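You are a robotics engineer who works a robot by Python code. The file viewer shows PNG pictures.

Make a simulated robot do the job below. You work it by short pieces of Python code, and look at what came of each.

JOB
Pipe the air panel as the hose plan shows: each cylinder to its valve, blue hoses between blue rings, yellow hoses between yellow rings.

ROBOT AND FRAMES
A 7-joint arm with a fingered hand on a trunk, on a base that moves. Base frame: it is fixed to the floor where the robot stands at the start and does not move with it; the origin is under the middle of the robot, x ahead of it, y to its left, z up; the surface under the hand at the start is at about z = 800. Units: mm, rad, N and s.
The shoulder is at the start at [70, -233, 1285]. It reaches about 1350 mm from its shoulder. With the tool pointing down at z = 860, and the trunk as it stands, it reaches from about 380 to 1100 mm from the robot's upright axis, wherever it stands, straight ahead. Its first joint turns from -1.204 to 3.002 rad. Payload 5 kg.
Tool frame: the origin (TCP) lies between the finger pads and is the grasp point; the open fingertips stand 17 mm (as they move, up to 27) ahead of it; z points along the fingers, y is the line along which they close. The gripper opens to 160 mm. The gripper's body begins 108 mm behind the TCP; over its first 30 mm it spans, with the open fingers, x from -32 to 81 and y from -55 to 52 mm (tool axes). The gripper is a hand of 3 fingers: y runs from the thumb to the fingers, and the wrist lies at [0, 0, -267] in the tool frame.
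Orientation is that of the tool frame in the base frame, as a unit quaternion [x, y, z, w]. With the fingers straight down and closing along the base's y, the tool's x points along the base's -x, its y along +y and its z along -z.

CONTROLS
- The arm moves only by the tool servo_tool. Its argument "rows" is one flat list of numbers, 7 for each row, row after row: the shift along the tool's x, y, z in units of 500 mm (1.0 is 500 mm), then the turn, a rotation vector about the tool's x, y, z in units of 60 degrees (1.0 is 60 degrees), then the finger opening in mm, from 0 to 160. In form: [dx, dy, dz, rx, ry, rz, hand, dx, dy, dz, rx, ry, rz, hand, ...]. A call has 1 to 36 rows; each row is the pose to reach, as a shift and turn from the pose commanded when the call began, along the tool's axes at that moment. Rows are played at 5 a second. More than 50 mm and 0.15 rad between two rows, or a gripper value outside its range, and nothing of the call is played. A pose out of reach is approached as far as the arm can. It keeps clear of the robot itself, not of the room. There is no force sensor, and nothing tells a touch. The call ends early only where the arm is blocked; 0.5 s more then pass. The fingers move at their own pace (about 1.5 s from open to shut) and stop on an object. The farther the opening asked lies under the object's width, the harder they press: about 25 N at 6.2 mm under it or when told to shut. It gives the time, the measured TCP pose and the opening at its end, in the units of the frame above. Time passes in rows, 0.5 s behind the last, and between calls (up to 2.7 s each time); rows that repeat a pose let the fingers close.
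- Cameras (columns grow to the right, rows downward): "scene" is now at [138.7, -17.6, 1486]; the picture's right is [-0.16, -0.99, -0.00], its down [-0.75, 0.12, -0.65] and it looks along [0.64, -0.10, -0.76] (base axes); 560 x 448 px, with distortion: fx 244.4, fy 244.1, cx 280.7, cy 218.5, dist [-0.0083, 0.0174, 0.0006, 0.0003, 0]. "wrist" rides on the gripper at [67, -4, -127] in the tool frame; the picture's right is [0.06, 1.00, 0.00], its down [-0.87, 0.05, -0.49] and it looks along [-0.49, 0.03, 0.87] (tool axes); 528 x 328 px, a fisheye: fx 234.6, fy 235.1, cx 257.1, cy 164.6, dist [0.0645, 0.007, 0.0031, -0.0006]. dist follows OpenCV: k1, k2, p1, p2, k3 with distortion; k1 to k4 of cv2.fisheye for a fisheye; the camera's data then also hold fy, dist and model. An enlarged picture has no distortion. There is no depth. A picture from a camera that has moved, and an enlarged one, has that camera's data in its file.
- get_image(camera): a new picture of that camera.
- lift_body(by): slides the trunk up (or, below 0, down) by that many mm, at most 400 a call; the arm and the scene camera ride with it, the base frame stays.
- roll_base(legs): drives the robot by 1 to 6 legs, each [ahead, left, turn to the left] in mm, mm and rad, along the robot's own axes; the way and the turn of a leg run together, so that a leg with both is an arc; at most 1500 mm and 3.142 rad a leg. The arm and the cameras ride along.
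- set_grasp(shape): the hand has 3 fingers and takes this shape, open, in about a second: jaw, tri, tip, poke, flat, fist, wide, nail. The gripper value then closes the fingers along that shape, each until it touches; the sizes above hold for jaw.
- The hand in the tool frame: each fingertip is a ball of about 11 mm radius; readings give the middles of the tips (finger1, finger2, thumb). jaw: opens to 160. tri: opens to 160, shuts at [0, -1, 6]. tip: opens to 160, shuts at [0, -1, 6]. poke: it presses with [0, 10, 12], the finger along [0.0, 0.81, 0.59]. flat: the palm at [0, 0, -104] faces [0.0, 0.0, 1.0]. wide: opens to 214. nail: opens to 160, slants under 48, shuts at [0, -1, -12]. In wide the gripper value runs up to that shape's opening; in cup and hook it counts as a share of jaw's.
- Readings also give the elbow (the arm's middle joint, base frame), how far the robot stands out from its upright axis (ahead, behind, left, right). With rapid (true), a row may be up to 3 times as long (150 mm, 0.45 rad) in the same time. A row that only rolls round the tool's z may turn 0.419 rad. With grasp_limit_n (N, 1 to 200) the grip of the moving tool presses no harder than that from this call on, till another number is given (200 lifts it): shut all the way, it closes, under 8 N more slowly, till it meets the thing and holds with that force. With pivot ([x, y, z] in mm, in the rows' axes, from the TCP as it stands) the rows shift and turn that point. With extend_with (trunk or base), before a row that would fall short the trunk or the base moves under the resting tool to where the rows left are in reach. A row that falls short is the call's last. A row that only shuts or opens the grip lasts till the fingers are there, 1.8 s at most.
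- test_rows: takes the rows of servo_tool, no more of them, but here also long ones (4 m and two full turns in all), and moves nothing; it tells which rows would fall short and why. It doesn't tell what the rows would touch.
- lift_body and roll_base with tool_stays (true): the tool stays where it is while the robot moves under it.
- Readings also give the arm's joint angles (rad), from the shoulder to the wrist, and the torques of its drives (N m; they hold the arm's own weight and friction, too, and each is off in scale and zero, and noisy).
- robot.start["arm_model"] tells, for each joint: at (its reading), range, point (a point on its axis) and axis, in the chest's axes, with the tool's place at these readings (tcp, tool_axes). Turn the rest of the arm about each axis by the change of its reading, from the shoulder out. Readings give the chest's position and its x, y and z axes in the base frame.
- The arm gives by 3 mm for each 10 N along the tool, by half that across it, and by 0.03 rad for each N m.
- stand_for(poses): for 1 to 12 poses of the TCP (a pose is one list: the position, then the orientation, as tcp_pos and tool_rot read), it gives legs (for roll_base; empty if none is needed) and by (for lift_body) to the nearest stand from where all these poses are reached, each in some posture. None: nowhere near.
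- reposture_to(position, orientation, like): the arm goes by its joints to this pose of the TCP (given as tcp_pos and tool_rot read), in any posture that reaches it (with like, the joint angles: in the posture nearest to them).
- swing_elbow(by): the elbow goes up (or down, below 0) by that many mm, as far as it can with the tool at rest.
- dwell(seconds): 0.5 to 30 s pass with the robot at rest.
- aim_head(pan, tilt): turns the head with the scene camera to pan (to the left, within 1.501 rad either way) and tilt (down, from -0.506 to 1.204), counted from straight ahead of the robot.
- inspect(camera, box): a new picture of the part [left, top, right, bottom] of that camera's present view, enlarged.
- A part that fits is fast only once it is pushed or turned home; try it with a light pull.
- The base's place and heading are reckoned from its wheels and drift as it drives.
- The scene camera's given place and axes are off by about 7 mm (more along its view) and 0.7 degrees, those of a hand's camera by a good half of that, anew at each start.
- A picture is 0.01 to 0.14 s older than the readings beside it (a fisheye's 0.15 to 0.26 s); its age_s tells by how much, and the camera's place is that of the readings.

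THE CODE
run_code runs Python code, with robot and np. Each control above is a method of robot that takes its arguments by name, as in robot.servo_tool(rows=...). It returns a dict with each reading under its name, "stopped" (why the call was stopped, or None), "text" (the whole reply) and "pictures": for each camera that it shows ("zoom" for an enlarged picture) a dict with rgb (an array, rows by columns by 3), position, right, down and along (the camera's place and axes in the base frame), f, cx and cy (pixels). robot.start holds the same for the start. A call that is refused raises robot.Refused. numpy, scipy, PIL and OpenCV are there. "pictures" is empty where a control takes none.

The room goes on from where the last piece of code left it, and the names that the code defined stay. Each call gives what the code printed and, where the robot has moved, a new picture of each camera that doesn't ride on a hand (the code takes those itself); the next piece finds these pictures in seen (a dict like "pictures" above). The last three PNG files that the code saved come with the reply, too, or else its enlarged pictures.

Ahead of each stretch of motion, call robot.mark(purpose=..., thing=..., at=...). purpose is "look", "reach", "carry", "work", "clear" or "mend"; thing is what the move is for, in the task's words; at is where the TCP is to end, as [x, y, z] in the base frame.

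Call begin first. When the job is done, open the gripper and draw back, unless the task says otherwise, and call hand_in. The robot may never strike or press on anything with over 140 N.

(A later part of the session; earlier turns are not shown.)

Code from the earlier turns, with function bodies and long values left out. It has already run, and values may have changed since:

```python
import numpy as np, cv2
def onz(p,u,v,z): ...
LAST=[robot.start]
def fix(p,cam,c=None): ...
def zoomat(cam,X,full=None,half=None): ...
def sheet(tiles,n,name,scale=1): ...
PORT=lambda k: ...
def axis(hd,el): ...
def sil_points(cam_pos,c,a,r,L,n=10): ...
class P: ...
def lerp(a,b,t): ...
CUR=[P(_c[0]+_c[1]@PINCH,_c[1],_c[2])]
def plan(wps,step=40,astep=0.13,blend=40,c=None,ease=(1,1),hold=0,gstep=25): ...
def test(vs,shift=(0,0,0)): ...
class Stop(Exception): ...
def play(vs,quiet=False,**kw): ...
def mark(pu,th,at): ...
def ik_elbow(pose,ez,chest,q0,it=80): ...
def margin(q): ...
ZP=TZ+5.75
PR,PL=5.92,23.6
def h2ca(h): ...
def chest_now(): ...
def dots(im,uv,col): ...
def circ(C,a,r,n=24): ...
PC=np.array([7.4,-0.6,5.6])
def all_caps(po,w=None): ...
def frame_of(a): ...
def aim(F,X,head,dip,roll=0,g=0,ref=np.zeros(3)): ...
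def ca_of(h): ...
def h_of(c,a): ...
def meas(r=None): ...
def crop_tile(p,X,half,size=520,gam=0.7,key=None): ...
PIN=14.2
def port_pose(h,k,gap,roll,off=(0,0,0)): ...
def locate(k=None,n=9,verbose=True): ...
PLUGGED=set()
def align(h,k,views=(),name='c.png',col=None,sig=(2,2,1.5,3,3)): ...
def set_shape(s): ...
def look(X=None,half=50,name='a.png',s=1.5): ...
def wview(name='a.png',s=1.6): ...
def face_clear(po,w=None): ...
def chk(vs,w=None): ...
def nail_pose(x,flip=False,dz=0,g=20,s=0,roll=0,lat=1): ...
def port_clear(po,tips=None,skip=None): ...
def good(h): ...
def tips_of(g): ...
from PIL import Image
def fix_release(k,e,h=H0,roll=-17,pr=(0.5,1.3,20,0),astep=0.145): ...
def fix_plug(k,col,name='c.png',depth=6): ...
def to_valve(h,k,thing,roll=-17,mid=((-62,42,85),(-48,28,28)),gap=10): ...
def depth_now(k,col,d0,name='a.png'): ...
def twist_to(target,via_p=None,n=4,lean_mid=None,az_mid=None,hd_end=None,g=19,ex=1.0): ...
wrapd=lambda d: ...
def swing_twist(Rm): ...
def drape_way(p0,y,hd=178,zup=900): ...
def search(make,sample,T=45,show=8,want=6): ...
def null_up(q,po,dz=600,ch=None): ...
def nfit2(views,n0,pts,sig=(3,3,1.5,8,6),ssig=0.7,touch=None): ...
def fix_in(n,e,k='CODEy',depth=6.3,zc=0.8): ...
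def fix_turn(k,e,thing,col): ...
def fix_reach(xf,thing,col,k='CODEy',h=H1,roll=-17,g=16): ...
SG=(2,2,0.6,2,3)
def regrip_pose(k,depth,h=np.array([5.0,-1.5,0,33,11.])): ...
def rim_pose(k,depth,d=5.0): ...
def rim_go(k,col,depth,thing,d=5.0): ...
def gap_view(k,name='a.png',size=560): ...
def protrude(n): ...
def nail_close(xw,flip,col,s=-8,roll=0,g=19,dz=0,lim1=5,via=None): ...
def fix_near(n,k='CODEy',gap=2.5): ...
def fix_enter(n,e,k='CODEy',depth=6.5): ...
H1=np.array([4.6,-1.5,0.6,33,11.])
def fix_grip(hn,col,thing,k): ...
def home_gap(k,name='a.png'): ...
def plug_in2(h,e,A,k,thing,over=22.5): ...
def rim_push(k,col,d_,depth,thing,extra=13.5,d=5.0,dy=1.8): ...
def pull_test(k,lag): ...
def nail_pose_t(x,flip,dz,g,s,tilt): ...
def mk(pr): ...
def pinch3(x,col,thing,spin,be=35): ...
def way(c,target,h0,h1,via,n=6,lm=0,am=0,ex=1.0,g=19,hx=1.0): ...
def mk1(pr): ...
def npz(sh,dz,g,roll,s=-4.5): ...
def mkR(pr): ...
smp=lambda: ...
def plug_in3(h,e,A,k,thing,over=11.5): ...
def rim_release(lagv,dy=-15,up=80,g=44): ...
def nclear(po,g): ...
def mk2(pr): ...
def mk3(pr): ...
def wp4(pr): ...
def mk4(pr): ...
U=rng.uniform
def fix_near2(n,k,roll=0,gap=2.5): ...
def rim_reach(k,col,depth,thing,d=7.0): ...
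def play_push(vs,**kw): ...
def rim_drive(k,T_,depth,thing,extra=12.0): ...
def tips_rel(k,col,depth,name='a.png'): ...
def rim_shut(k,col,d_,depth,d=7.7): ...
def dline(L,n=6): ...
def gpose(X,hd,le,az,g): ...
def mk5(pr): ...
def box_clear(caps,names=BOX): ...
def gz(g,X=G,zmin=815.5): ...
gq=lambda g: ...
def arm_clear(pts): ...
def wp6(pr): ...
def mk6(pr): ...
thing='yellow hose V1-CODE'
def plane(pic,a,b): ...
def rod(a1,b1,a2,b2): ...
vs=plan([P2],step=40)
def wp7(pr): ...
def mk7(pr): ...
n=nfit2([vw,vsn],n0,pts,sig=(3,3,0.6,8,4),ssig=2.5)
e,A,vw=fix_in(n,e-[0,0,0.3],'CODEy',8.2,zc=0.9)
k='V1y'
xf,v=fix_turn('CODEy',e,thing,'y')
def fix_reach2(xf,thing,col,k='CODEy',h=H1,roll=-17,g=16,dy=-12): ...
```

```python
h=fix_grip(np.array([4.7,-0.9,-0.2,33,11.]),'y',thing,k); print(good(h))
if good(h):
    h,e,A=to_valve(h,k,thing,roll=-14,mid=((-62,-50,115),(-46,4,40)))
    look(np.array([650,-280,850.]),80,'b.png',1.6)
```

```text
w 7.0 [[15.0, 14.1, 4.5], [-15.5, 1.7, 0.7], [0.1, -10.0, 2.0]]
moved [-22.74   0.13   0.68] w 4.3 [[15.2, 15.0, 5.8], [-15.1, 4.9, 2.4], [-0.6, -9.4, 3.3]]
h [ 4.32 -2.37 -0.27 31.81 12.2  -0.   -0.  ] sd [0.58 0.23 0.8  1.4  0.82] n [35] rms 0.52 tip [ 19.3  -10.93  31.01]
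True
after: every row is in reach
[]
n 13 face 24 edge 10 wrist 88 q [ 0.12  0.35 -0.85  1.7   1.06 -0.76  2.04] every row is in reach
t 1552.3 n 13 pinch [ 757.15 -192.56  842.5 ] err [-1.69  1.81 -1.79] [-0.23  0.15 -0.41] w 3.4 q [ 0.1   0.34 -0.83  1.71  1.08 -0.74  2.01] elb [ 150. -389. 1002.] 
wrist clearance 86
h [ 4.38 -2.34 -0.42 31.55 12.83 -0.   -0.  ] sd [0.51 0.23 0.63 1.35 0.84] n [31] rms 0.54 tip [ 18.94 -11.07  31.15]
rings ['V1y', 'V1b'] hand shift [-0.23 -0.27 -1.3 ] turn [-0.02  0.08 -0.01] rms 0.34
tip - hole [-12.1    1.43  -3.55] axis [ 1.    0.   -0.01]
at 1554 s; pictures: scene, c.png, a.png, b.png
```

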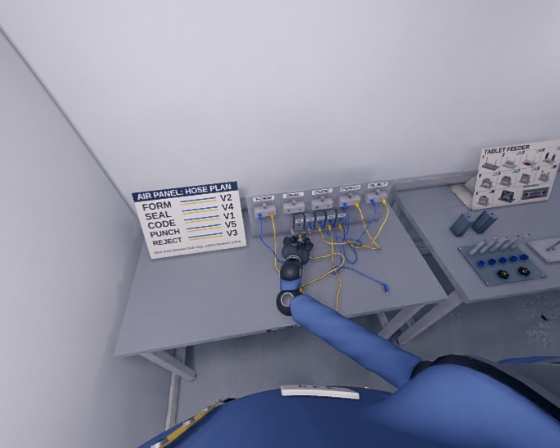

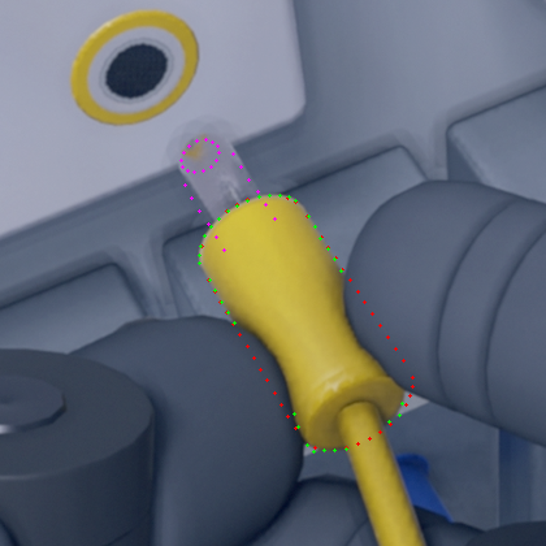

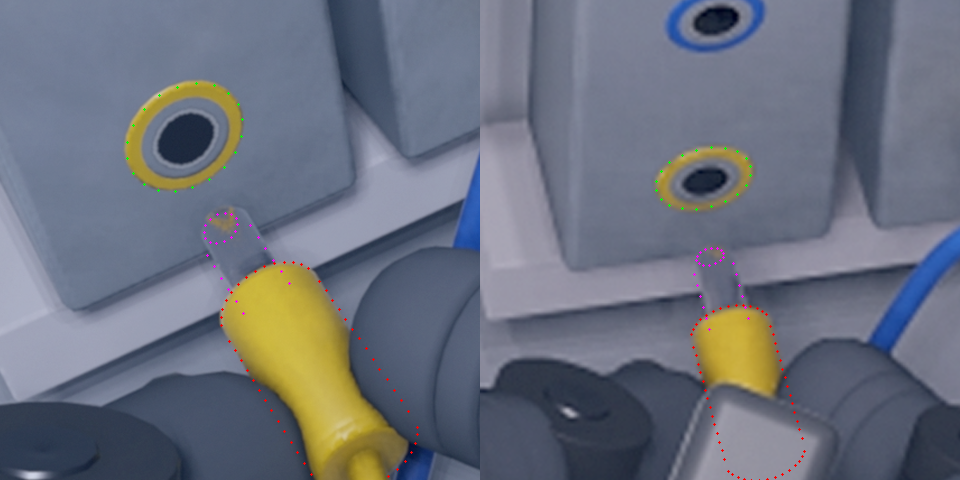

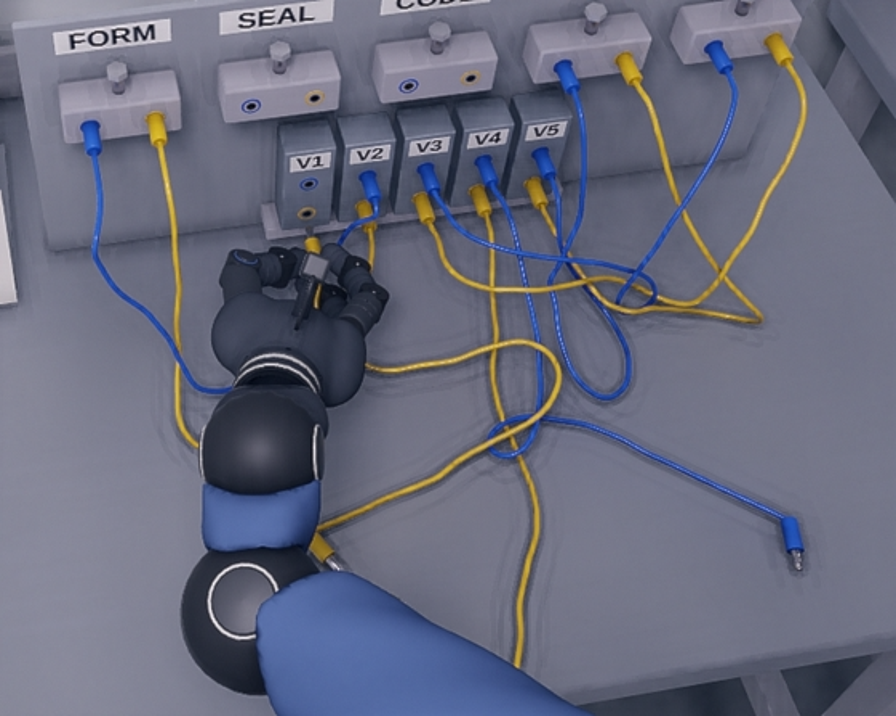

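```python
h,e,okk=plug_in3(h,e,A,k,thing,over=12.5); print(okk,e)
```

```text
h [ 4.53 -2.09 -0.53 31.61 12.6  -0.   -0.  ] sd [0.43 0.21 0.55 1.23 0.82] n [31] rms 0.40 tip [ 18.89 -11.22  31.34]
rings ['V1b'] hand shift [ 0.36 -0.46 -1.66] turn [-0.    0.04 -0.01] rms 0.49
tip - hole [-0.32  0.39 -0.12] axis [ 1.   -0.   -0.01]
entered: moved [ 4.6  -1.17  0.12] of 5.8
h [ 3.29 -3.1  -0.5  33.12 16.28 -0.   -0.  ] sd [0.41 0.22 0.56 1.59 0.95] n [26] rms 0.55 tip [ 18.41 -11.64  29.53]
rings ['V1b'] hand shift [ 0.29  0.13 -1.59] turn [0.01 0.04 0.01] rms 0.44
tip - hole [2.84 0.91 0.61] axis [1.   0.07 0.  ]
h [ 0.97 -4.38 -0.55 34.51 17.3  -0.   -0.  ] sd [0.43 0.23 0.57 1.82 0.86] n [24] rms 0.98 tip [ 18.08 -10.49  27.17]
rings ['V1b'] hand shift [ 0.11  0.23 -1.04] turn [0.01 0.03 0.01] rms 0.28
tip - hole [5.14 0.93 0.71] axis [1.   0.09 0.02]
False [5.14 0.93 0.71]
at 1561 s; pictures: scene, c.png, b.png
```

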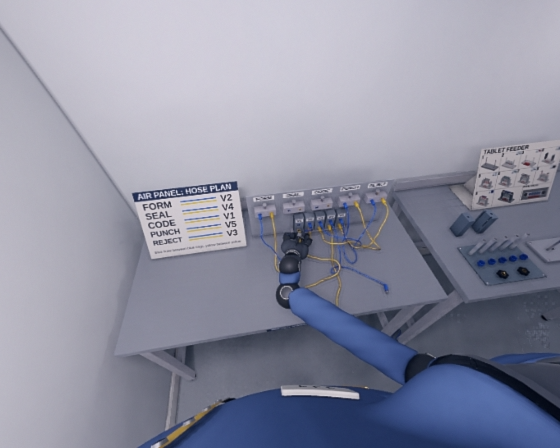

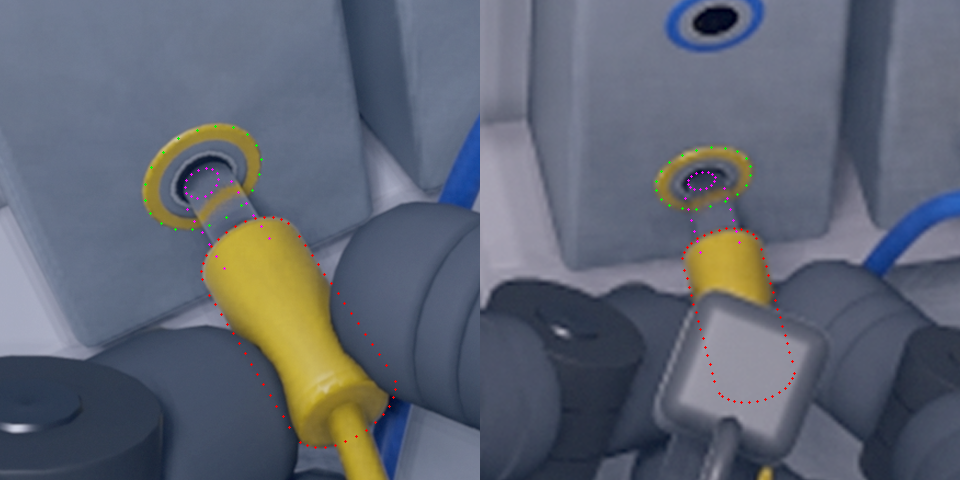

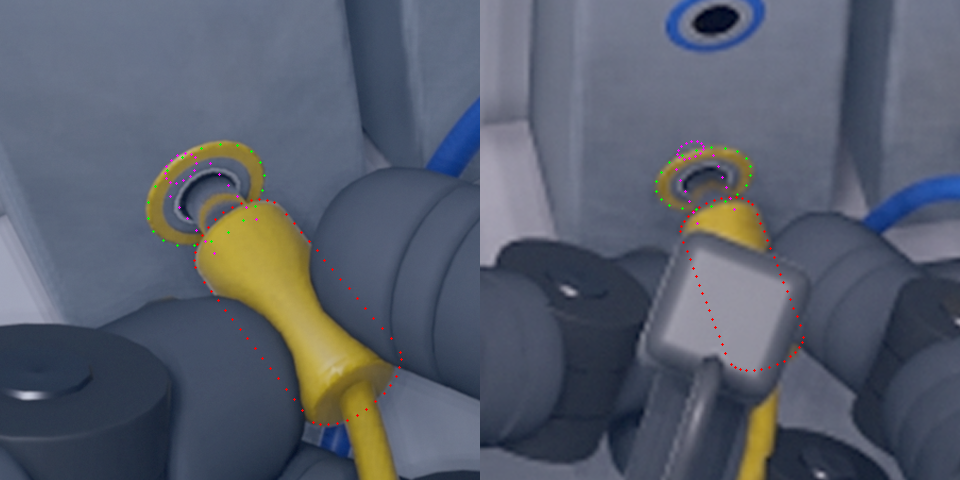

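```python
pt,Rt,_=locate(k,verbose=False); print('cmd-true',CUR[0].p-pt)
c=CUR[0]; play([c.mv([-1.5,1.2,0]),c.mv([-2.5,2.4,0.2]),c.mv([-1.5,2.6,0.2]),c.mv([0.5,2.6,0.2]),c.mv([1.5,2.6,0.2]),c.mv([1.5,2.6,0.2])],quiet=True)
h,e,A=align(h,k,name='b.png',sig=SG); pt,Rt,_=locate(k,verbose=False); print('cmd-true',CUR[0].p-pt,LAST[0]['fingertips'])
```

```text
cmd-true [ 6.57 -2.3   2.83]
h [ 0.31 -5.16 -0.66 34.51 14.99 -0.   -0.  ] sd [0.41 0.22 0.56 1.54 0.78] n [22] rms 0.84 tip [18.69 -8.79 26.92]
rings ['V1b'] hand shift [ 0.44 -0.03 -1.1 ] turn [0.01 0.02 0.  ] rms 0.34
tip - hole [5.78 1.06 1.63] axis [1.   0.04 0.03]
cmd-true [ 6.66 -1.58  2.43] [[14.6, 14.2, 6.8], [-15.0, 1.6, 3.4], [-0.4, -6.2, 1.7]]
at 1562 s; pictures: scene, b.png
```

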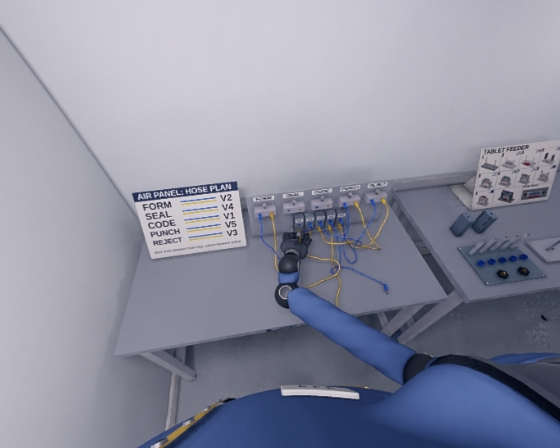

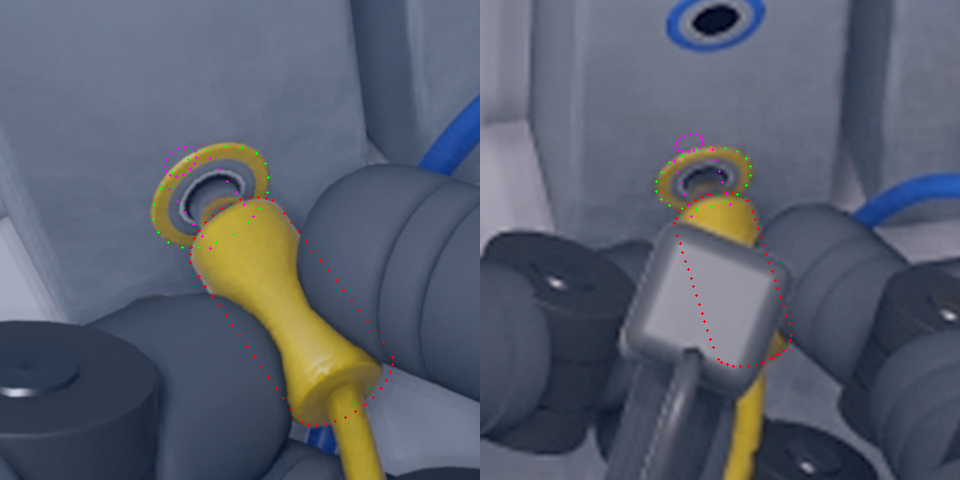

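```python
xf2,v=fix_plug(k,'y','a.png',depth=7)
```

```text
rings ['V1y', 'V1b'] hand shift [ 0.6  -0.02 -1.26] turn [0.04 0.04 0.  ] rms 0.44
depth, heading, elevation, shift [ 7.34  1.7   2.8  -0.    0.28 -0.01] n 22 rms 0.97
at 1562 s; pictures: a.png
```

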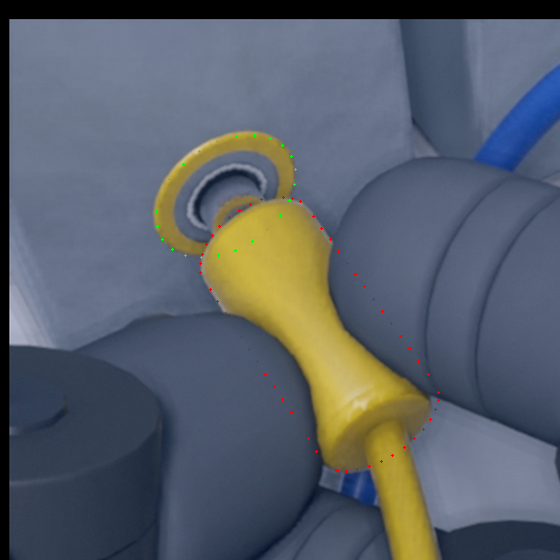

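```python
def rim_go2(k,col,depth,d=7.7):
    pt,Rt,_=locate(k,verbose=False); c=P(pt+[2.0,-1,1.8],CUR[0].R,0); tg=rim_pose(k,depth,d).mv([1.2,-1.3,1.0]); tg=P(tg.p,tg.R,15)
    play([lerp(CUR[0],c,0.6),c,c.mv([-1,0,0],g=15),lerp(c,tg,0.4).mv([0,0,0],g=15),lerp(c,tg,0.8).mv([0,0,0],g=15),tg,tg],quiet=True)
    xf2,v=fix_plug(k,col,'c.png',depth=depth); p,Rm=meas(); d_=(p+Rm@PC)-(xf2[:3]-axis(*xf2[3:5])*PL/2); print('pinch - rear face',d_,'cmd-meas',CUR[0].p-p); return d_,v
d_,v=rim_go2(k,'y',7.2); wview('b.png',1.8)
```

```text
rings ['V1b'] hand shift [ 1.3  -1.22 -0.22] turn [-0.02 -0.02 -0.03] rms 0.50
depth, heading, elevation, shift [ 6.92 -0.75  0.62 -0.    0.08 -0.08] n 49 rms 0.47
pinch - rear face [-5.51 -0.03 -1.4 ] cmd-meas [ 0.57 -3.03  2.6 ]
at 1564 s; pictures: scene, c.png, b.png
```

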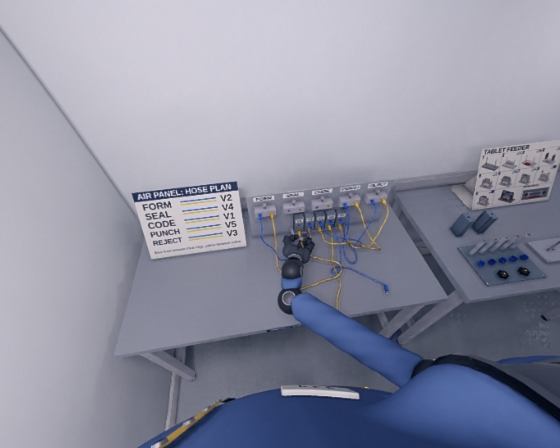

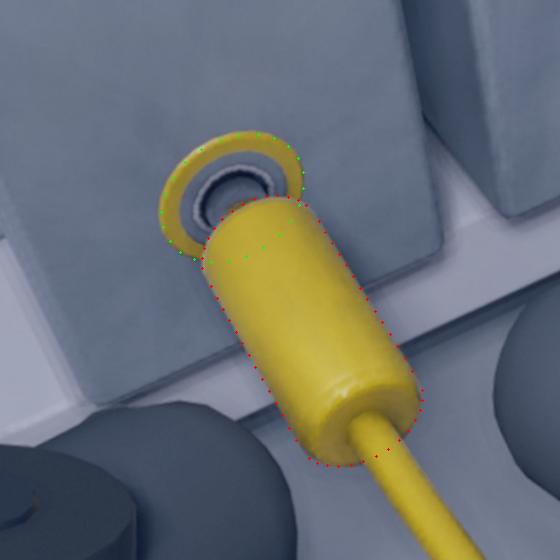

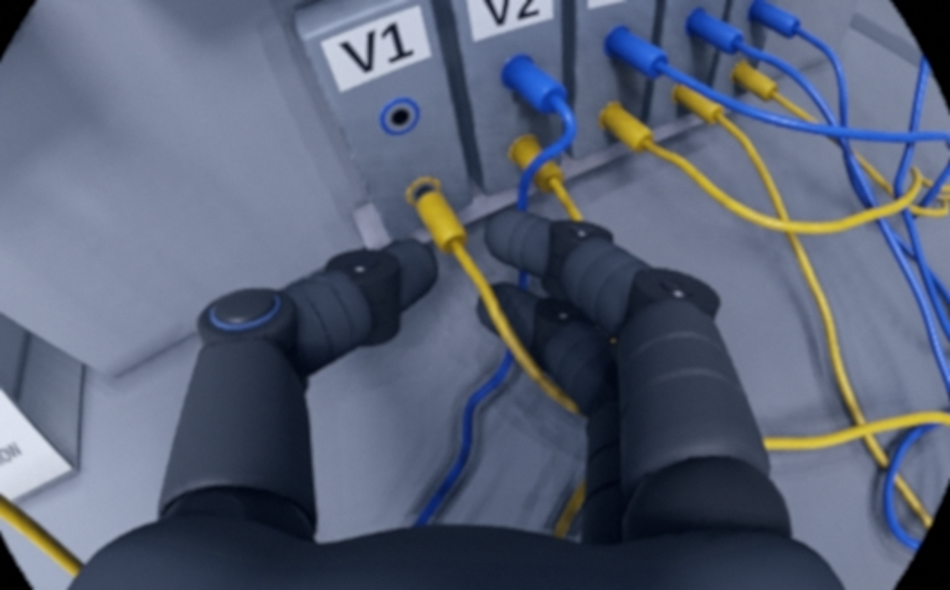

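```python
T_,v=rim_shut(k,'y',d_,7.0,d=7.5)
```

```text
0.0 [[15.4, 8.5, 4.9], [-15.5, 3.9, 4.0], [-0.2, -7.2, 2.7]]
rings ['V1b'] hand shift [-0.2  -1.56 -1.84] turn [-0.02  0.06 -0.05] rms 0.60
depth, heading, elevation, shift [ 7.12  2.96  1.03  0.01 -0.17  0.15] n 38 rms 0.23
f1 [-10.65 -10.05   2.9 ] thumb [-10.87  10.26  -6.17] mid [-10.76   0.11  -1.64]
at 1566 s; pictures: scene, a.png
```

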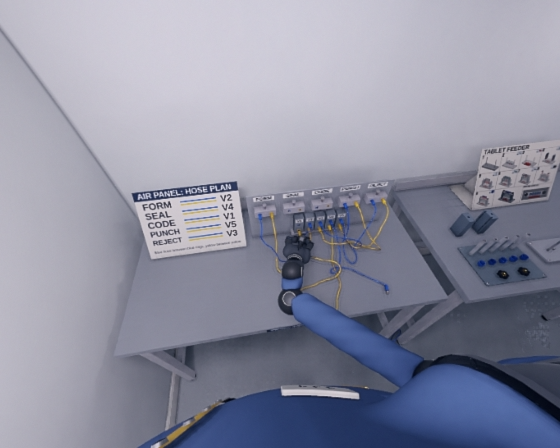

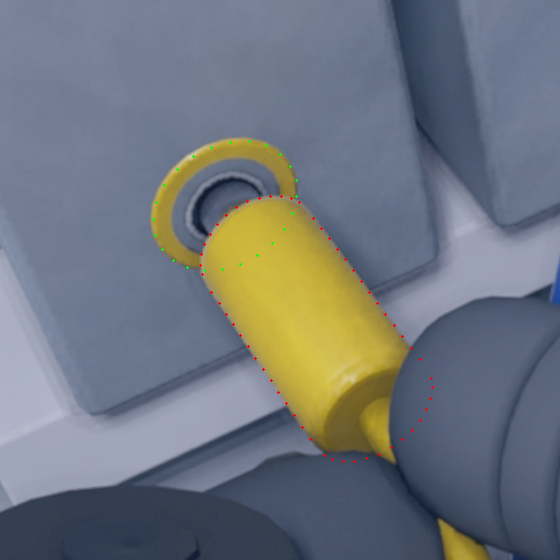

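```python
def rim_first(k,col,T_,v,thing,load=6.5):
    m=(T_[0]+T_[1])/2; L=PL+PIN-v[0]; ax=np.array([0,m[1]-L*np.sin(np.radians(v[1]))*0.8,m[2]-L*np.sin(np.radians(v[2]))*0.8]); print('off axis',ax)
    c=CUR[0]; D=-m[0]-9+load; mark('work',thing,c.mv([D,0,0])); off=-0.9*ax
    play_push([c.mv(off*0.8+[0.3,0,0],g=0)]+[c.mv(off+[x*D,0,0],g=0) for x in(0.15,0.45,0.8,1,1)]); return tips_rel(k,col,v[0]+1)
T_,v=rim_first(k,'y',T_,v,thing)
```

```text
off axis [ 0.   -1.16 -2.08]
None 0.0 [[15.4, 8.5, 4.9], [-15.0, 5.0, 5.3], [-0.4, -6.8, 1.7]] err [-3.87  3.18 -3.11]
rings ['V1b'] hand shift [-0.55 -0.92 -1.51] turn [-0.01  0.06 -0.04] rms 0.44
depth, heading, elevation, shift [  7.41  -0.65 -10.47  -0.07  -0.23  -0.4 ] n 42 rms 0.81
f1 [-7.26 -9.15 -1.62] thumb [ -8.46  11.19 -10.5 ] mid [-7.86  1.02 -6.06]
at 1568 s; pictures: scene, a.png
```

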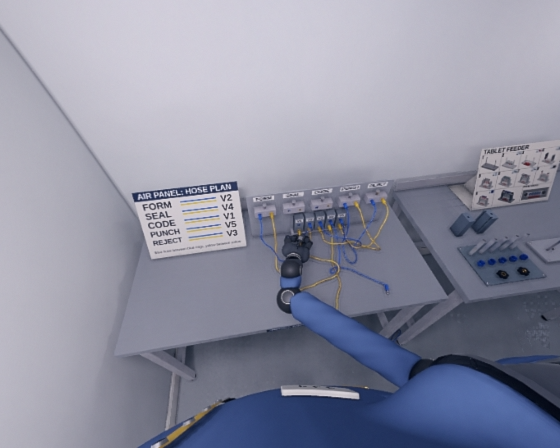

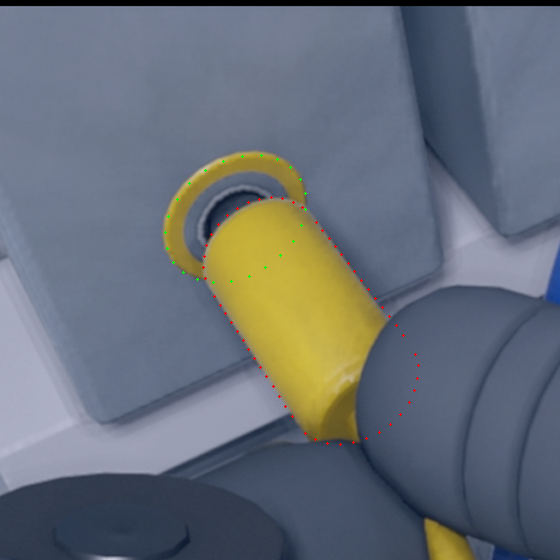

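```python
p0,R0=meas(); p,Rm,o=locate(k,verbose=False); X0=p0+R0@Rm.T@(PORT(k)-p)
zw=fix(zoomat('wrist',X0-[18,0,0],half=36),'wrist'); zs=fix(zoomat('scene',PORT(k),half=14),'scene'); tiles=[]
for dep,el in((7.4,-10.5),(9.0,-3),(9.5,0)):
    A_=axis(-0.6,el); im,T=crop_tile(zw,X0-[17,0,0],22,size=400,key='a'); dots(im,T(sil_points(zw['position'],X0-A_*(PL/2+PIN-dep),A_,PR,PL)),(255,0,0)); tiles.append(im)
for dep,el in((7.4,-10.5),(9.0,-3),(9.5,0)):
    A_=axis(-0.6,el); im,T=crop_tile(zs,PORT(k)-[17,0,0],26,size=400,key='a'); dots(im,T(sil_points(zs['position'],PORT(k)-A_*(PL/2+PIN-dep),A_,PR,PL)),(255,0,0)); dots(im,T(circ(PORT(k),np.array([1.,0,0]),7.35,20)),(0,255,0)); tiles.append(im)
sheet(tiles,3,'a.png')
```

```text
at 1568 s; pictures: a.png
```

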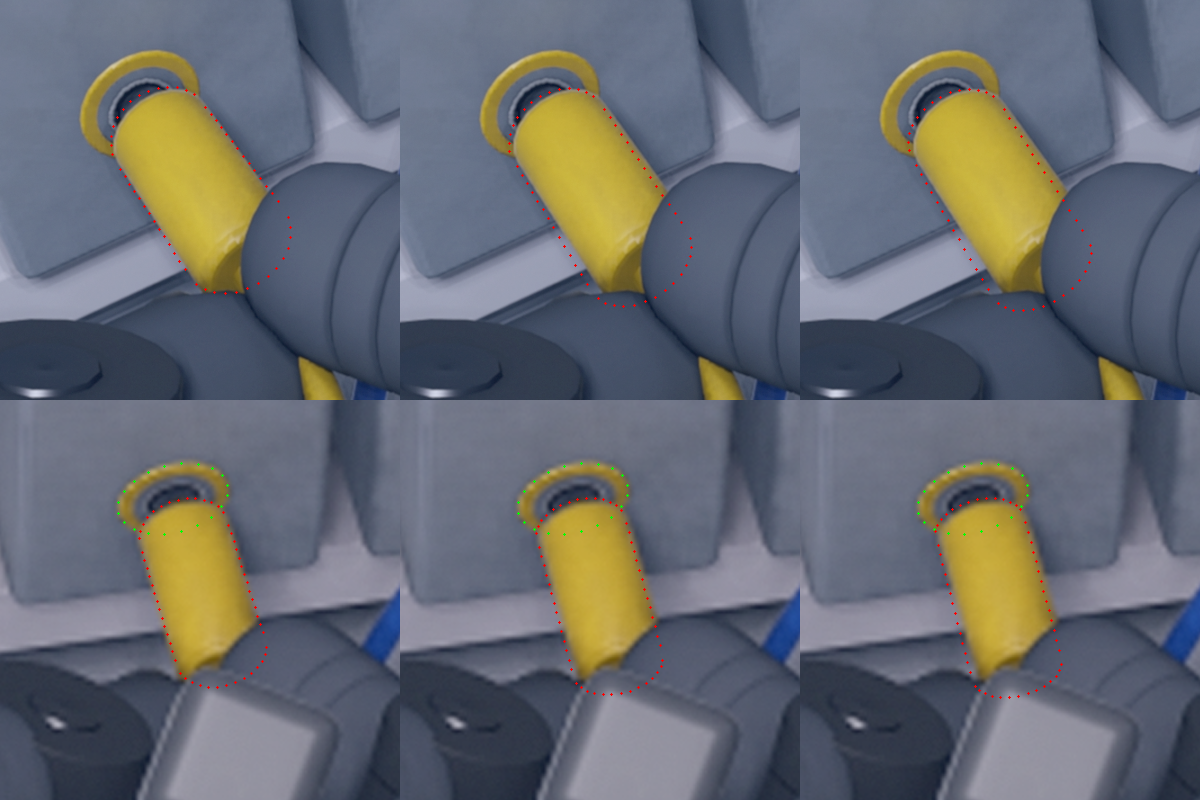

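```python
mark('mend',thing,CUR[0].mv([8,0,0]))
c=CUR[0].mv([-3.5,0,0]); off=np.array([1.0,-2.0,3.2])
tg=regrip_pose(k,7.0,h=np.array([5.2,-1.8,0.3,33,11.])).mv(off); tg=P(tg.p,tg.R,17)
play([c.mv([1,0,0],g=0),c.mv([0,0,0],g=10),c.mv([0,0,0],g=17),lerp(c,tg,0.4).mv([0,0,0],g=17),lerp(c,tg,0.85).mv([0,0,0],g=17),tg,tg],grasp_limit_n=40,quiet=True)
xf2,v=fix_plug(k,'y','a.png',depth=7); p,Rm=meas(); hn=h_of(Rm.T@(xf2[:3]-p),Rm.T@axis(*xf2[3:5])); print('h now',hn)
```

```text
rings ['V1b'] hand shift [-0.98 -2.15 -0.95] turn [-0.03  0.05 -0.06] rms 0.59
depth, heading, elevation, shift [ 9.11 -0.48 -1.84  0.02 -0.05 -0.11] n 51 rms 0.54
h now [ 7.28  0.03  1.87 30.02 12.61]
at 1570 s; pictures: scene, a.png
```

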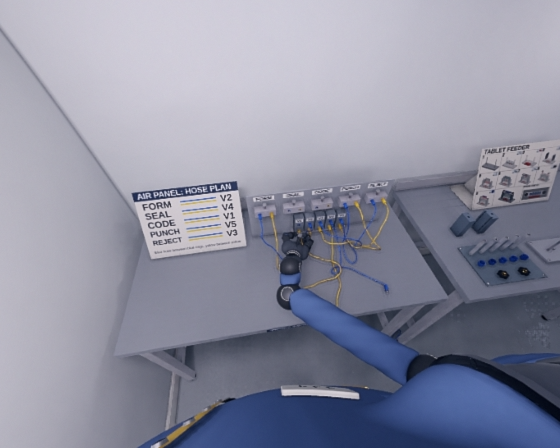

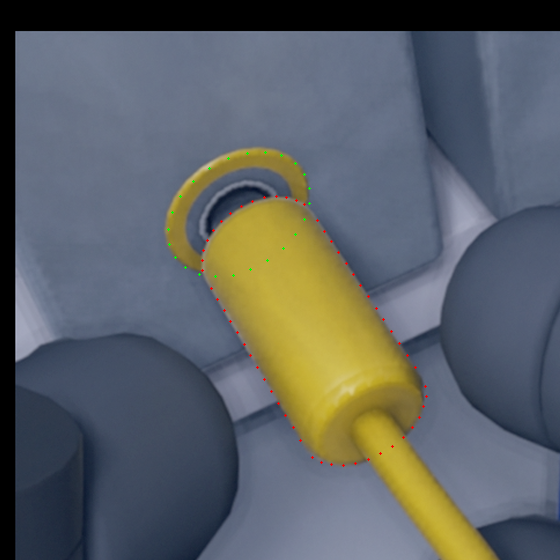

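```python
c=CUR[0]; tg=c.mv([-12.3,0,1.3],g=14)
play([lerp(c,tg,0.4),lerp(c,tg,0.85),tg,tg.mv([0,0,0],g=9),tg.mv([0,0,0],g=4),tg.mv([0,0,0],g=0),tg.mv([0,0,0],g=0)],grasp_limit_n=60,quiet=True); print(LAST[0]['fingertips'])
T_,v=tips_rel(k,'y',9.1)
```

```text
[[14.8, 10.5, 5.6], [-14.6, 7.9, 4.1], [-0.5, -6.6, 3.2]]
rings ['V1b'] hand shift [-0.41 -1.22 -1.23] turn [-0.02  0.05 -0.04] rms 0.43
depth, heading, elevation, shift [12.85 -0.73 -1.36  0.03 -0.02  0.12] n 27 rms 0.57
f1 [-12.68 -10.5    2.79] thumb [-12.35  10.96  -5.66] mid [-12.51   0.23  -1.44]
at 1573 s; pictures: scene, a.png
```

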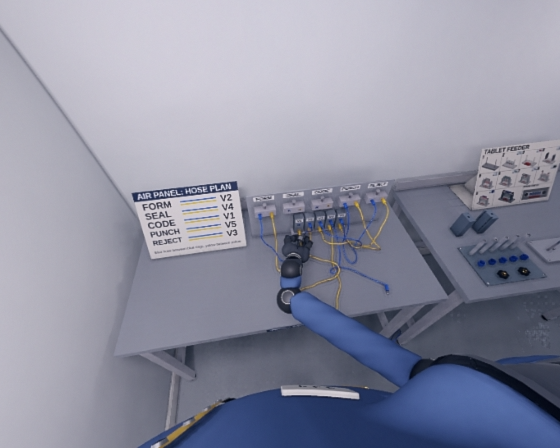

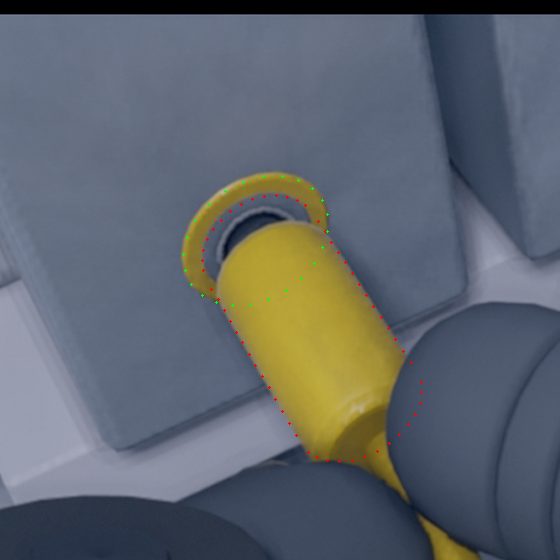

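```python
p0,R0=meas(); p,Rm,o=locate(k,verbose=False); T2=[p+Rm@np.array(t_)-(PORT(k)-[PL+PIN-9.1,0,0]) for t_ in LAST[0]['fingertips']]; m=(T2[0]+T2[2])/2; print('mid from the axis',m)
c=CUR[0]; mark('work',thing,c.mv([6,0,0])); off=np.array([0,-0.8*m[1],-0.9*(m[2]-0.5)]); D=-m[0]-9+5.1+11.5
play_push([c.mv(off*0.8+[0.3,0,0],g=0)]+[c.mv(off+[x*D,0.02*x*D,0.03*x*D],g=0) for x in(0.1,0.3,0.52,0.72,0.87,1,1)]); print(home_gap(k))
```

```text
mid from the axis [-8.73  0.56 -0.69]
None 0.0 [[14.2, 10.9, 5.9], [-15.8, 7.5, 5.7], [-0.4, -4.3, 2.4]] err [-9.04  3.8  -2.98]
grey [0.0, 0.0, 0.0] lag [ 8.67 -2.98  4.03]
0.0
at 1575 s; pictures: scene, a.png
```

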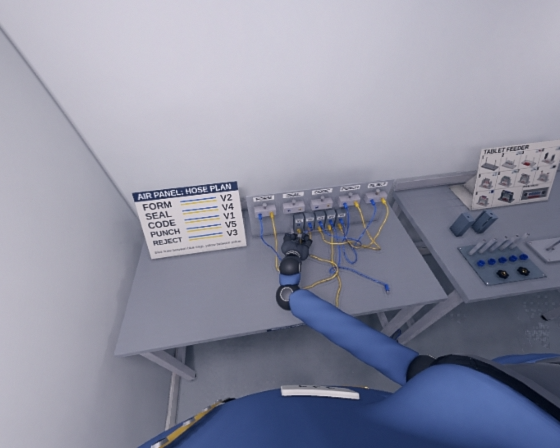

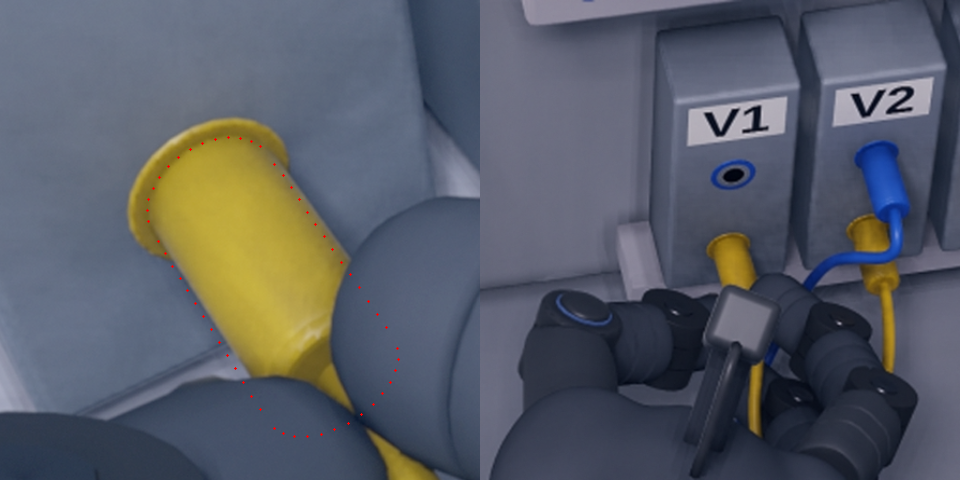

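```python
PLUGGED.add('V1y')
rel=rim_release([8.7,-1,1.5],dy=-14,up=105,g=50); rel.insert(6,lerp(rel[5],rel[6],0.5)); t=test(rel); print(t); assert t.startswith('every')
mark('clear',thing,rel[-1]); play(rel,grasp_limit_n=40)
look(np.array([620,-220,830.]),65,'a.png',1.8); wview('b.png',1.8)
```

```text
every row is in reach
t 1577.4 n 9 pinch [ 721.36 -207.48  950.35] err [ 0.16  2.84 -3.69] [-0.28  0.2  -0.36] w 48.9 q [ 0.05  0.33 -0.76  1.98  1.23 -0.82  1.69] elb [ 122. -391.  996.]
at 1577 s; pictures: scene, a.png, b.png
```

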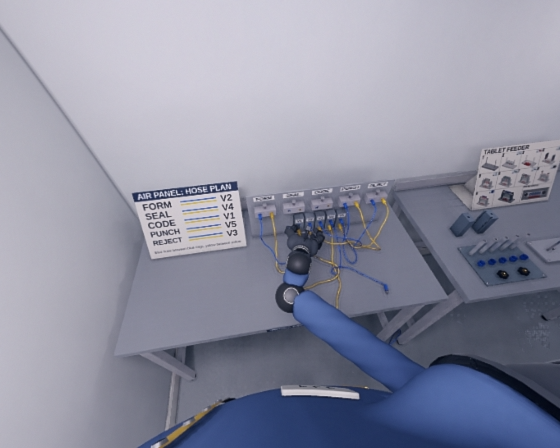

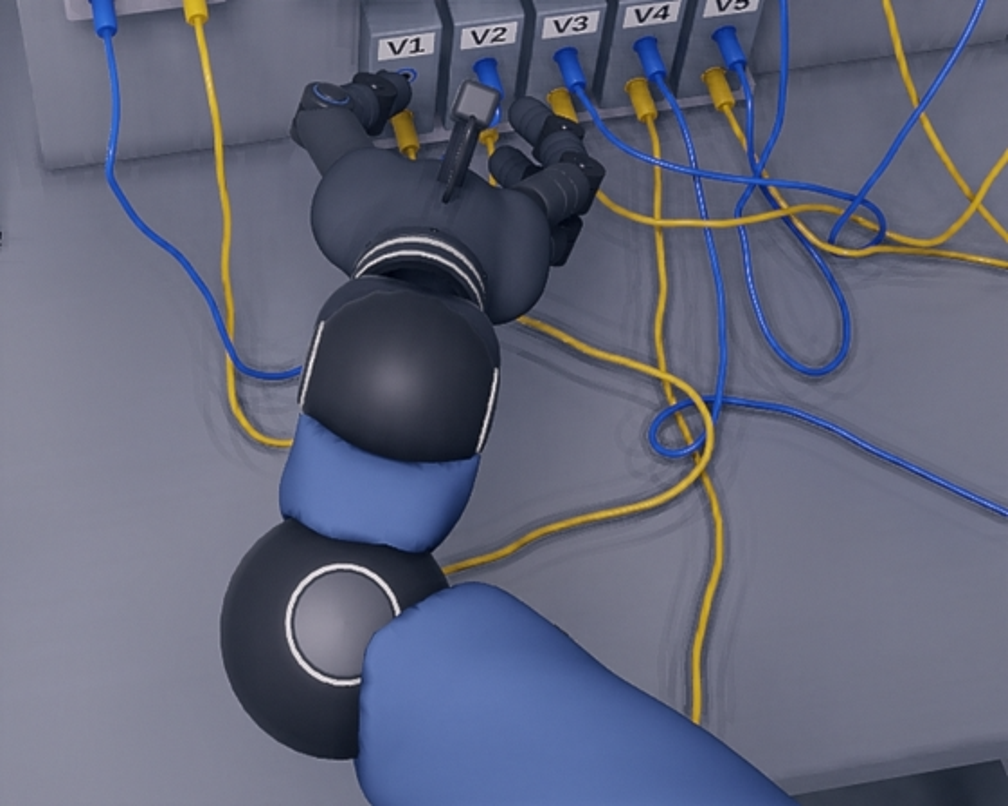

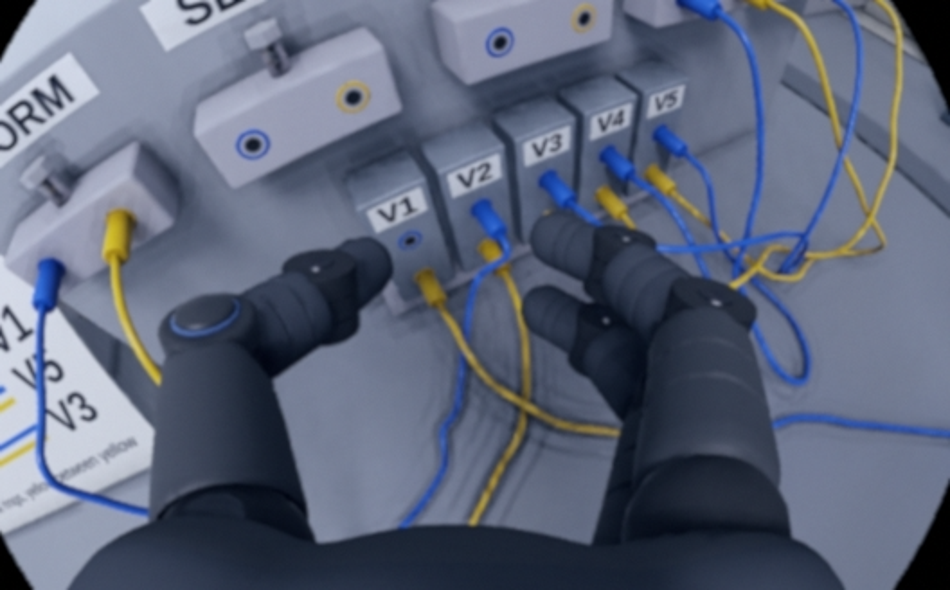

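```python
xB=np.array([535,-128,ZP,225,0.]); hov=nail_pose(xB,True,dz=62,g=19,s=-7.5)
def mk8(pr): return [plan(way(P(CUR[0].p,CUR[0].R,160),hov,-25,45,[[pr[0],pr[1],pr[2]]],4,pr[3],pr[4],pr[5],g=19),c=P(CUR[0].p,CUR[0].R,160),astep=0.14,gstep=30,hold=1)+[hov.mv([0,0,-62])]]
ok=search(mk8,lambda:[U(580,650),U(-190,-130),U(930,990),U(-8,8),U(-15,15),U(0.8,1.4)],T=30,want=3)
vs=mk8(ok[0])[0][:-1]; assert chk(vs); print(face_clear(CUR[0],160))
mark('reach',thing,hov.mv([0,0,-62])); set_shape('nail'); play(vs,grasp_limit_n=18); Wf=fix(wview('a.png',2),'wrist')
```

```text
(99, (99, ''), [18], array([ 632.13, -149.38,  956.79,    2.36,   13.32,    1.31]))
(99, (99, ''), [18], array([ 622.16, -187.87,  955.65,   -0.18,   13.58,    1.16]))
(99, (99, ''), [19], array([ 627.19, -180.36,  965.21,    6.93,   12.28,    1.31]))
(10, (10, 'the arm would meet the'), [19], array([ 581.29, -184.02,  961.44,    1.48,   10.02,    1.37]))
(10, (10, 'the arm would meet the'), [19], array([ 611.38, -140.26,  937.76,    5.89,   -2.85,    1.31]))
(10, (10, 'the arm would meet the'), [19], array([ 642.1 , -171.05,  974.83,    5.48,    3.15,    1.23]))
(10, (10, 'the arm would meet the'), [19], array([ 615.85, -176.25,  944.09,    6.11,    5.99,    1.12]))
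(10, (10, 'the arm would meet the'), [19], array([ 648.59, -153.09,  942.71,    4.96,   -1.76,    1.23]))
57 tried
n 17 face 36 edge 43 wrist 188 q [ 0.2   0.42 -0.83  2.    1.08 -2.06  0.59] would fall short: row 10, 11, 12, 13, 14, 15, 16, 17 (row 10: the arm would meet the robot's body; short by 18.0 mm and 0.14 rad; another posture of the arm reaches the last pose; with extend_with the robot looks for a p
Traceback (most recent call last):
  File "code529", line 4, in <module>
    vs=mk8(ok[0])[0][:-1]; assert chk(vs); print(face_clear(CUR[0],160))
                                  ~~~^^^^
AssertionError
at 1577 s; pictures: scene
```

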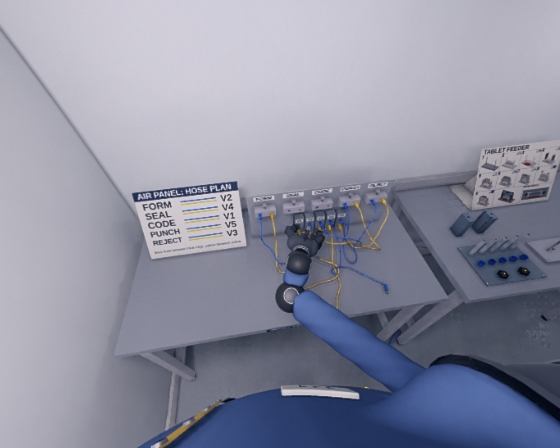

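```python
ch=chest_now(); pk=hov.mv([0,0,-62])
for ez in range(950,1550,75):
    q,ne,pts=ik_elbow(pk,ez,ch,np.array([0.5,0.5,-1.0,2.0,-1.2,-1.0,1.5])); print(ez,q,round(ne),np.round(pts[3]),'%.2f'%margin(q))
    q,ne,pts=ik_elbow(pk,ez,ch,np.array([0.1,0.2,-0.4,2.0,0,-1.8,1.5])); print('   ',q,round(ne),np.round(pts[3]),'%.2f'%margin(q))
def mk8(pr): return [plan(way(P(CUR[0].p,CUR[0].R,160),hov,-25,45,[[pr[0],pr[1],pr[2]]],4,pr[3],pr[4],pr[5],g=19,hx=pr[6]),c=P(CUR[0].p,CUR[0].R,160),astep=0.14,gstep=30,hold=1)+[hov.mv([0,0,-62])]]
ok=search(mk8,lambda:[U(580,720),U(-220,-100),U(880,990),U(-10,15),U(-20,60),U(0.8,2),U(0.7,1.5)],T=40,want=8)
Image.fromarray(zs['rgb']).save('a.png')
```

```text
950 [-0.19  0.26 -0.5   1.99  0.63 -1.75  0.71] 60 [  -3. -157.  980.] 0.26
    [-0.12 -0.09 -0.06  1.95 -0.47 -1.85  1.28] 98 [ -42. -256.  982.] 0.15
1025 [ 0.31  0.29 -0.54  1.76  0.94  1.07  0.38] 0 [ 263. -376. 1025.] 0.53
    [ 0.23  0.41 -0.93  1.86  1.36 -2.01  0.37] 0 [ 209. -431. 1025.] 0.00
1100 [ 0.5   0.51 -0.92  1.81  1.36  0.86  0.3 ] 0 [ 329. -481. 1100.] 0.11
    [ 0.53  0.52 -1.38  1.81 -1.34  2.21 -2.84] 0 [ 331. -479. 1100.] -0.20
1175 [ 0.71  0.6  -1.25  1.84 -1.53 -0.72 -2.81] 0 [ 392. -523. 1175.] -0.07
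    [ 0.8   0.52 -1.78  1.77 -1.06  2.38 -2.8 ] 0 [ 426. -479. 1175.] -0.37
1250 [ 0.93  0.63 -1.57  1.87 -1.33 -0.6  -2.76] 0 [ 451. -533. 1250.] 0.13
    [ 1.04  0.43 -2.15  1.74 -0.82  2.54 -2.71] 0 [ 508. -442. 1250.] -0.53
1325 [ 1.15  0.59 -1.88  1.89 -1.14 -0.5  -2.69] 0 [ 506. -519. 1325.] 0.31
    [ 1.24  0.26 -2.53  1.71 -0.55  2.7  -2.55] 0 [ 576. -358. 1325.] -0.69
1400 [ 1.34  0.51 -2.18  1.9  -0.94 -0.41 -2.6 ] 0 [ 556. -480. 1400.] 0.39
    [ 1.38 -0.39 -3.39  1.68  0.18  2.85 -1.98] 10 [ 604. -124. 1401.] -0.85
1475 [ 1.51  0.36 -2.46  1.92 -0.71 -0.32 -2.49] 0 [ 600. -409. 1475.] 0.11
    [ 1.54 -0.62 -3.67  1.71  0.51  2.95 -1.84] 131 [ 627. -270. 1484.] -1.11
(99, (99, ''), [18], array([ 667.78, -182.81,  940.53,   -3.61,   35.23,    0.95,    1.11]))
(99, (99, ''), [19], array([ 606.98, -168.84,  923.51,    4.31,   30.77,    0.85,    1.35]))
(99, (99, ''), [19], array([ 684.66, -142.21,  896.46,   -4.76,   20.15,    1.  ,    1.43]))
(99, (99, ''), [19], array([ 685.43, -196.77,  891.44,   -9.03,   33.42,    1.59,    1.24]))
(99, (99, ''), [20], array([ 676.  , -167.18,  934.32,   14.56,   13.21,    1.99,    1.19]))
(99, (99, ''), [20], array([ 708.29, -150.78,  970.39,   10.56,   10.86,    1.2 ,    1.45]))
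(99, (99, ''), [20], array([ 625.56, -152.93,  920.97,    6.94,   14.5 ,    1.42,    1.46]))
(99, (99, ''), [20], array([ 645.84, -110.19,  880.85,   14.76,   17.67,    1.79,    1.09]))
21 tried
at 1577 s; pictures: scene, a.png
```

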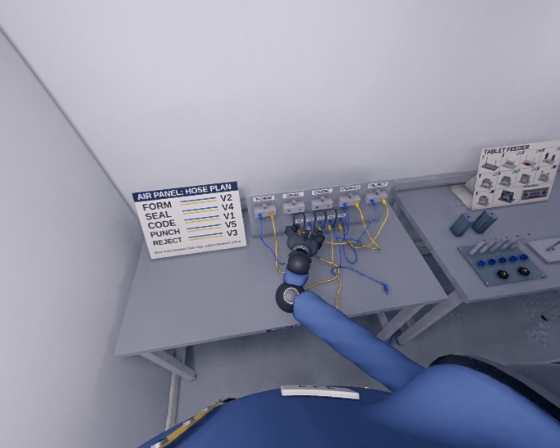

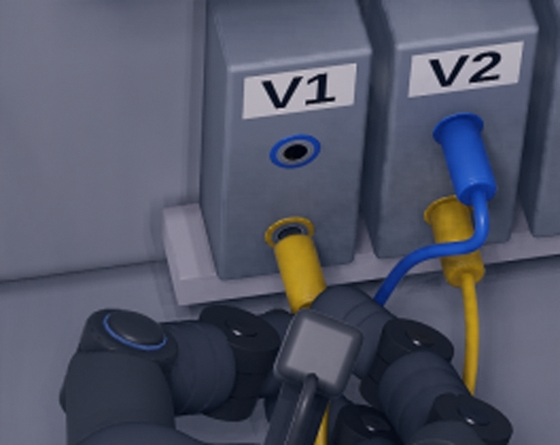

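```python
vs=mk8([645,-178,938,0,30,1.0,1.25])[0]; print(test(vs)); vs=vs[:-1]; assert chk(vs)
mark('reach',thing,hov.mv([0,0,-62])); set_shape('nail'); play(vs,grasp_limit_n=18); Wf=fix(wview('a.png',2),'wrist')
```

```text
every row is in reach
n 18 face 35 edge 43 wrist 189 q [-0.09 -0.24  0.07  2.02 -0.61 -1.99  1.27] every row is in reach
t 1582.5 n 18 pinch [ 540.81 -119.55  860.56] err [-0.2   3.86 -2.34] [-0.12  0.07 -0.26] w 18.2 q [-0.11 -0.12 -0.08  2.04 -0.34 -1.96  1.18] elb [  48. -163.  975.]
at 1582 s; pictures: scene, a.png
```

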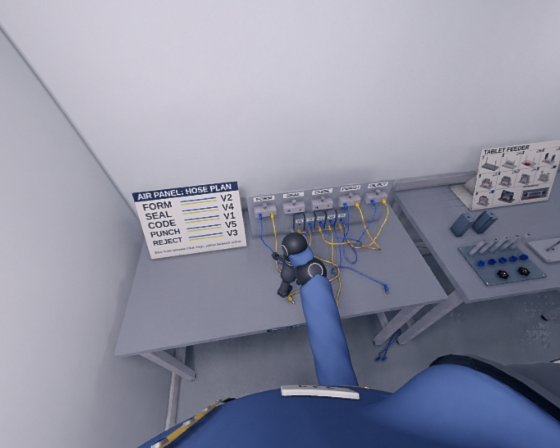

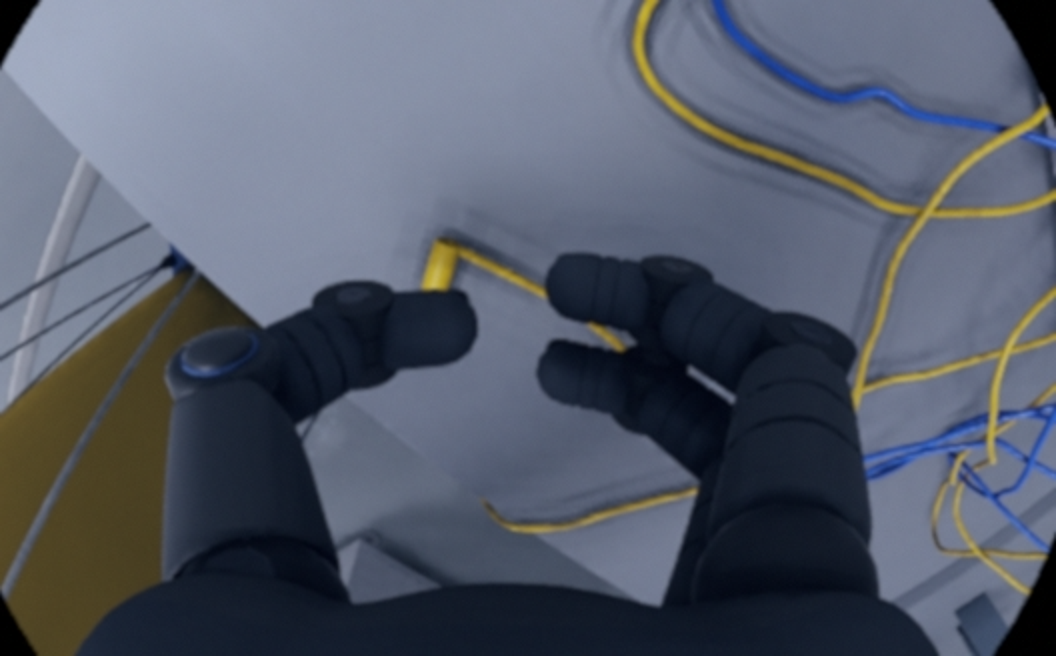

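```python
X=onz(Wf,440/2,268/2,ZP); r_=onz(Wf,446/2,242/2,ZP); f_=onz(Wf,435/2,291/2,ZP); hs=onz(Wf,545/2,294/2,804); print(X,np.degrees(np.arctan2(*(f_-r_)[[1,0]])),'hose',np.degrees(np.arctan2(*(hs-r_)[[1,0]])))
look(X,20,'b.png',1.4); z=zoomat('wrist',X,half=35); Image.fromarray(z['rgb']).resize((800,800*z['rgb'].shape[0]//z['rgb'].shape[1])).save('a.png')
```

```text
[ 512.83 -103.15  807.51] -147.37108188190913 hose -73.09476950497742
at 1582 s; pictures: b.png, a.png
```

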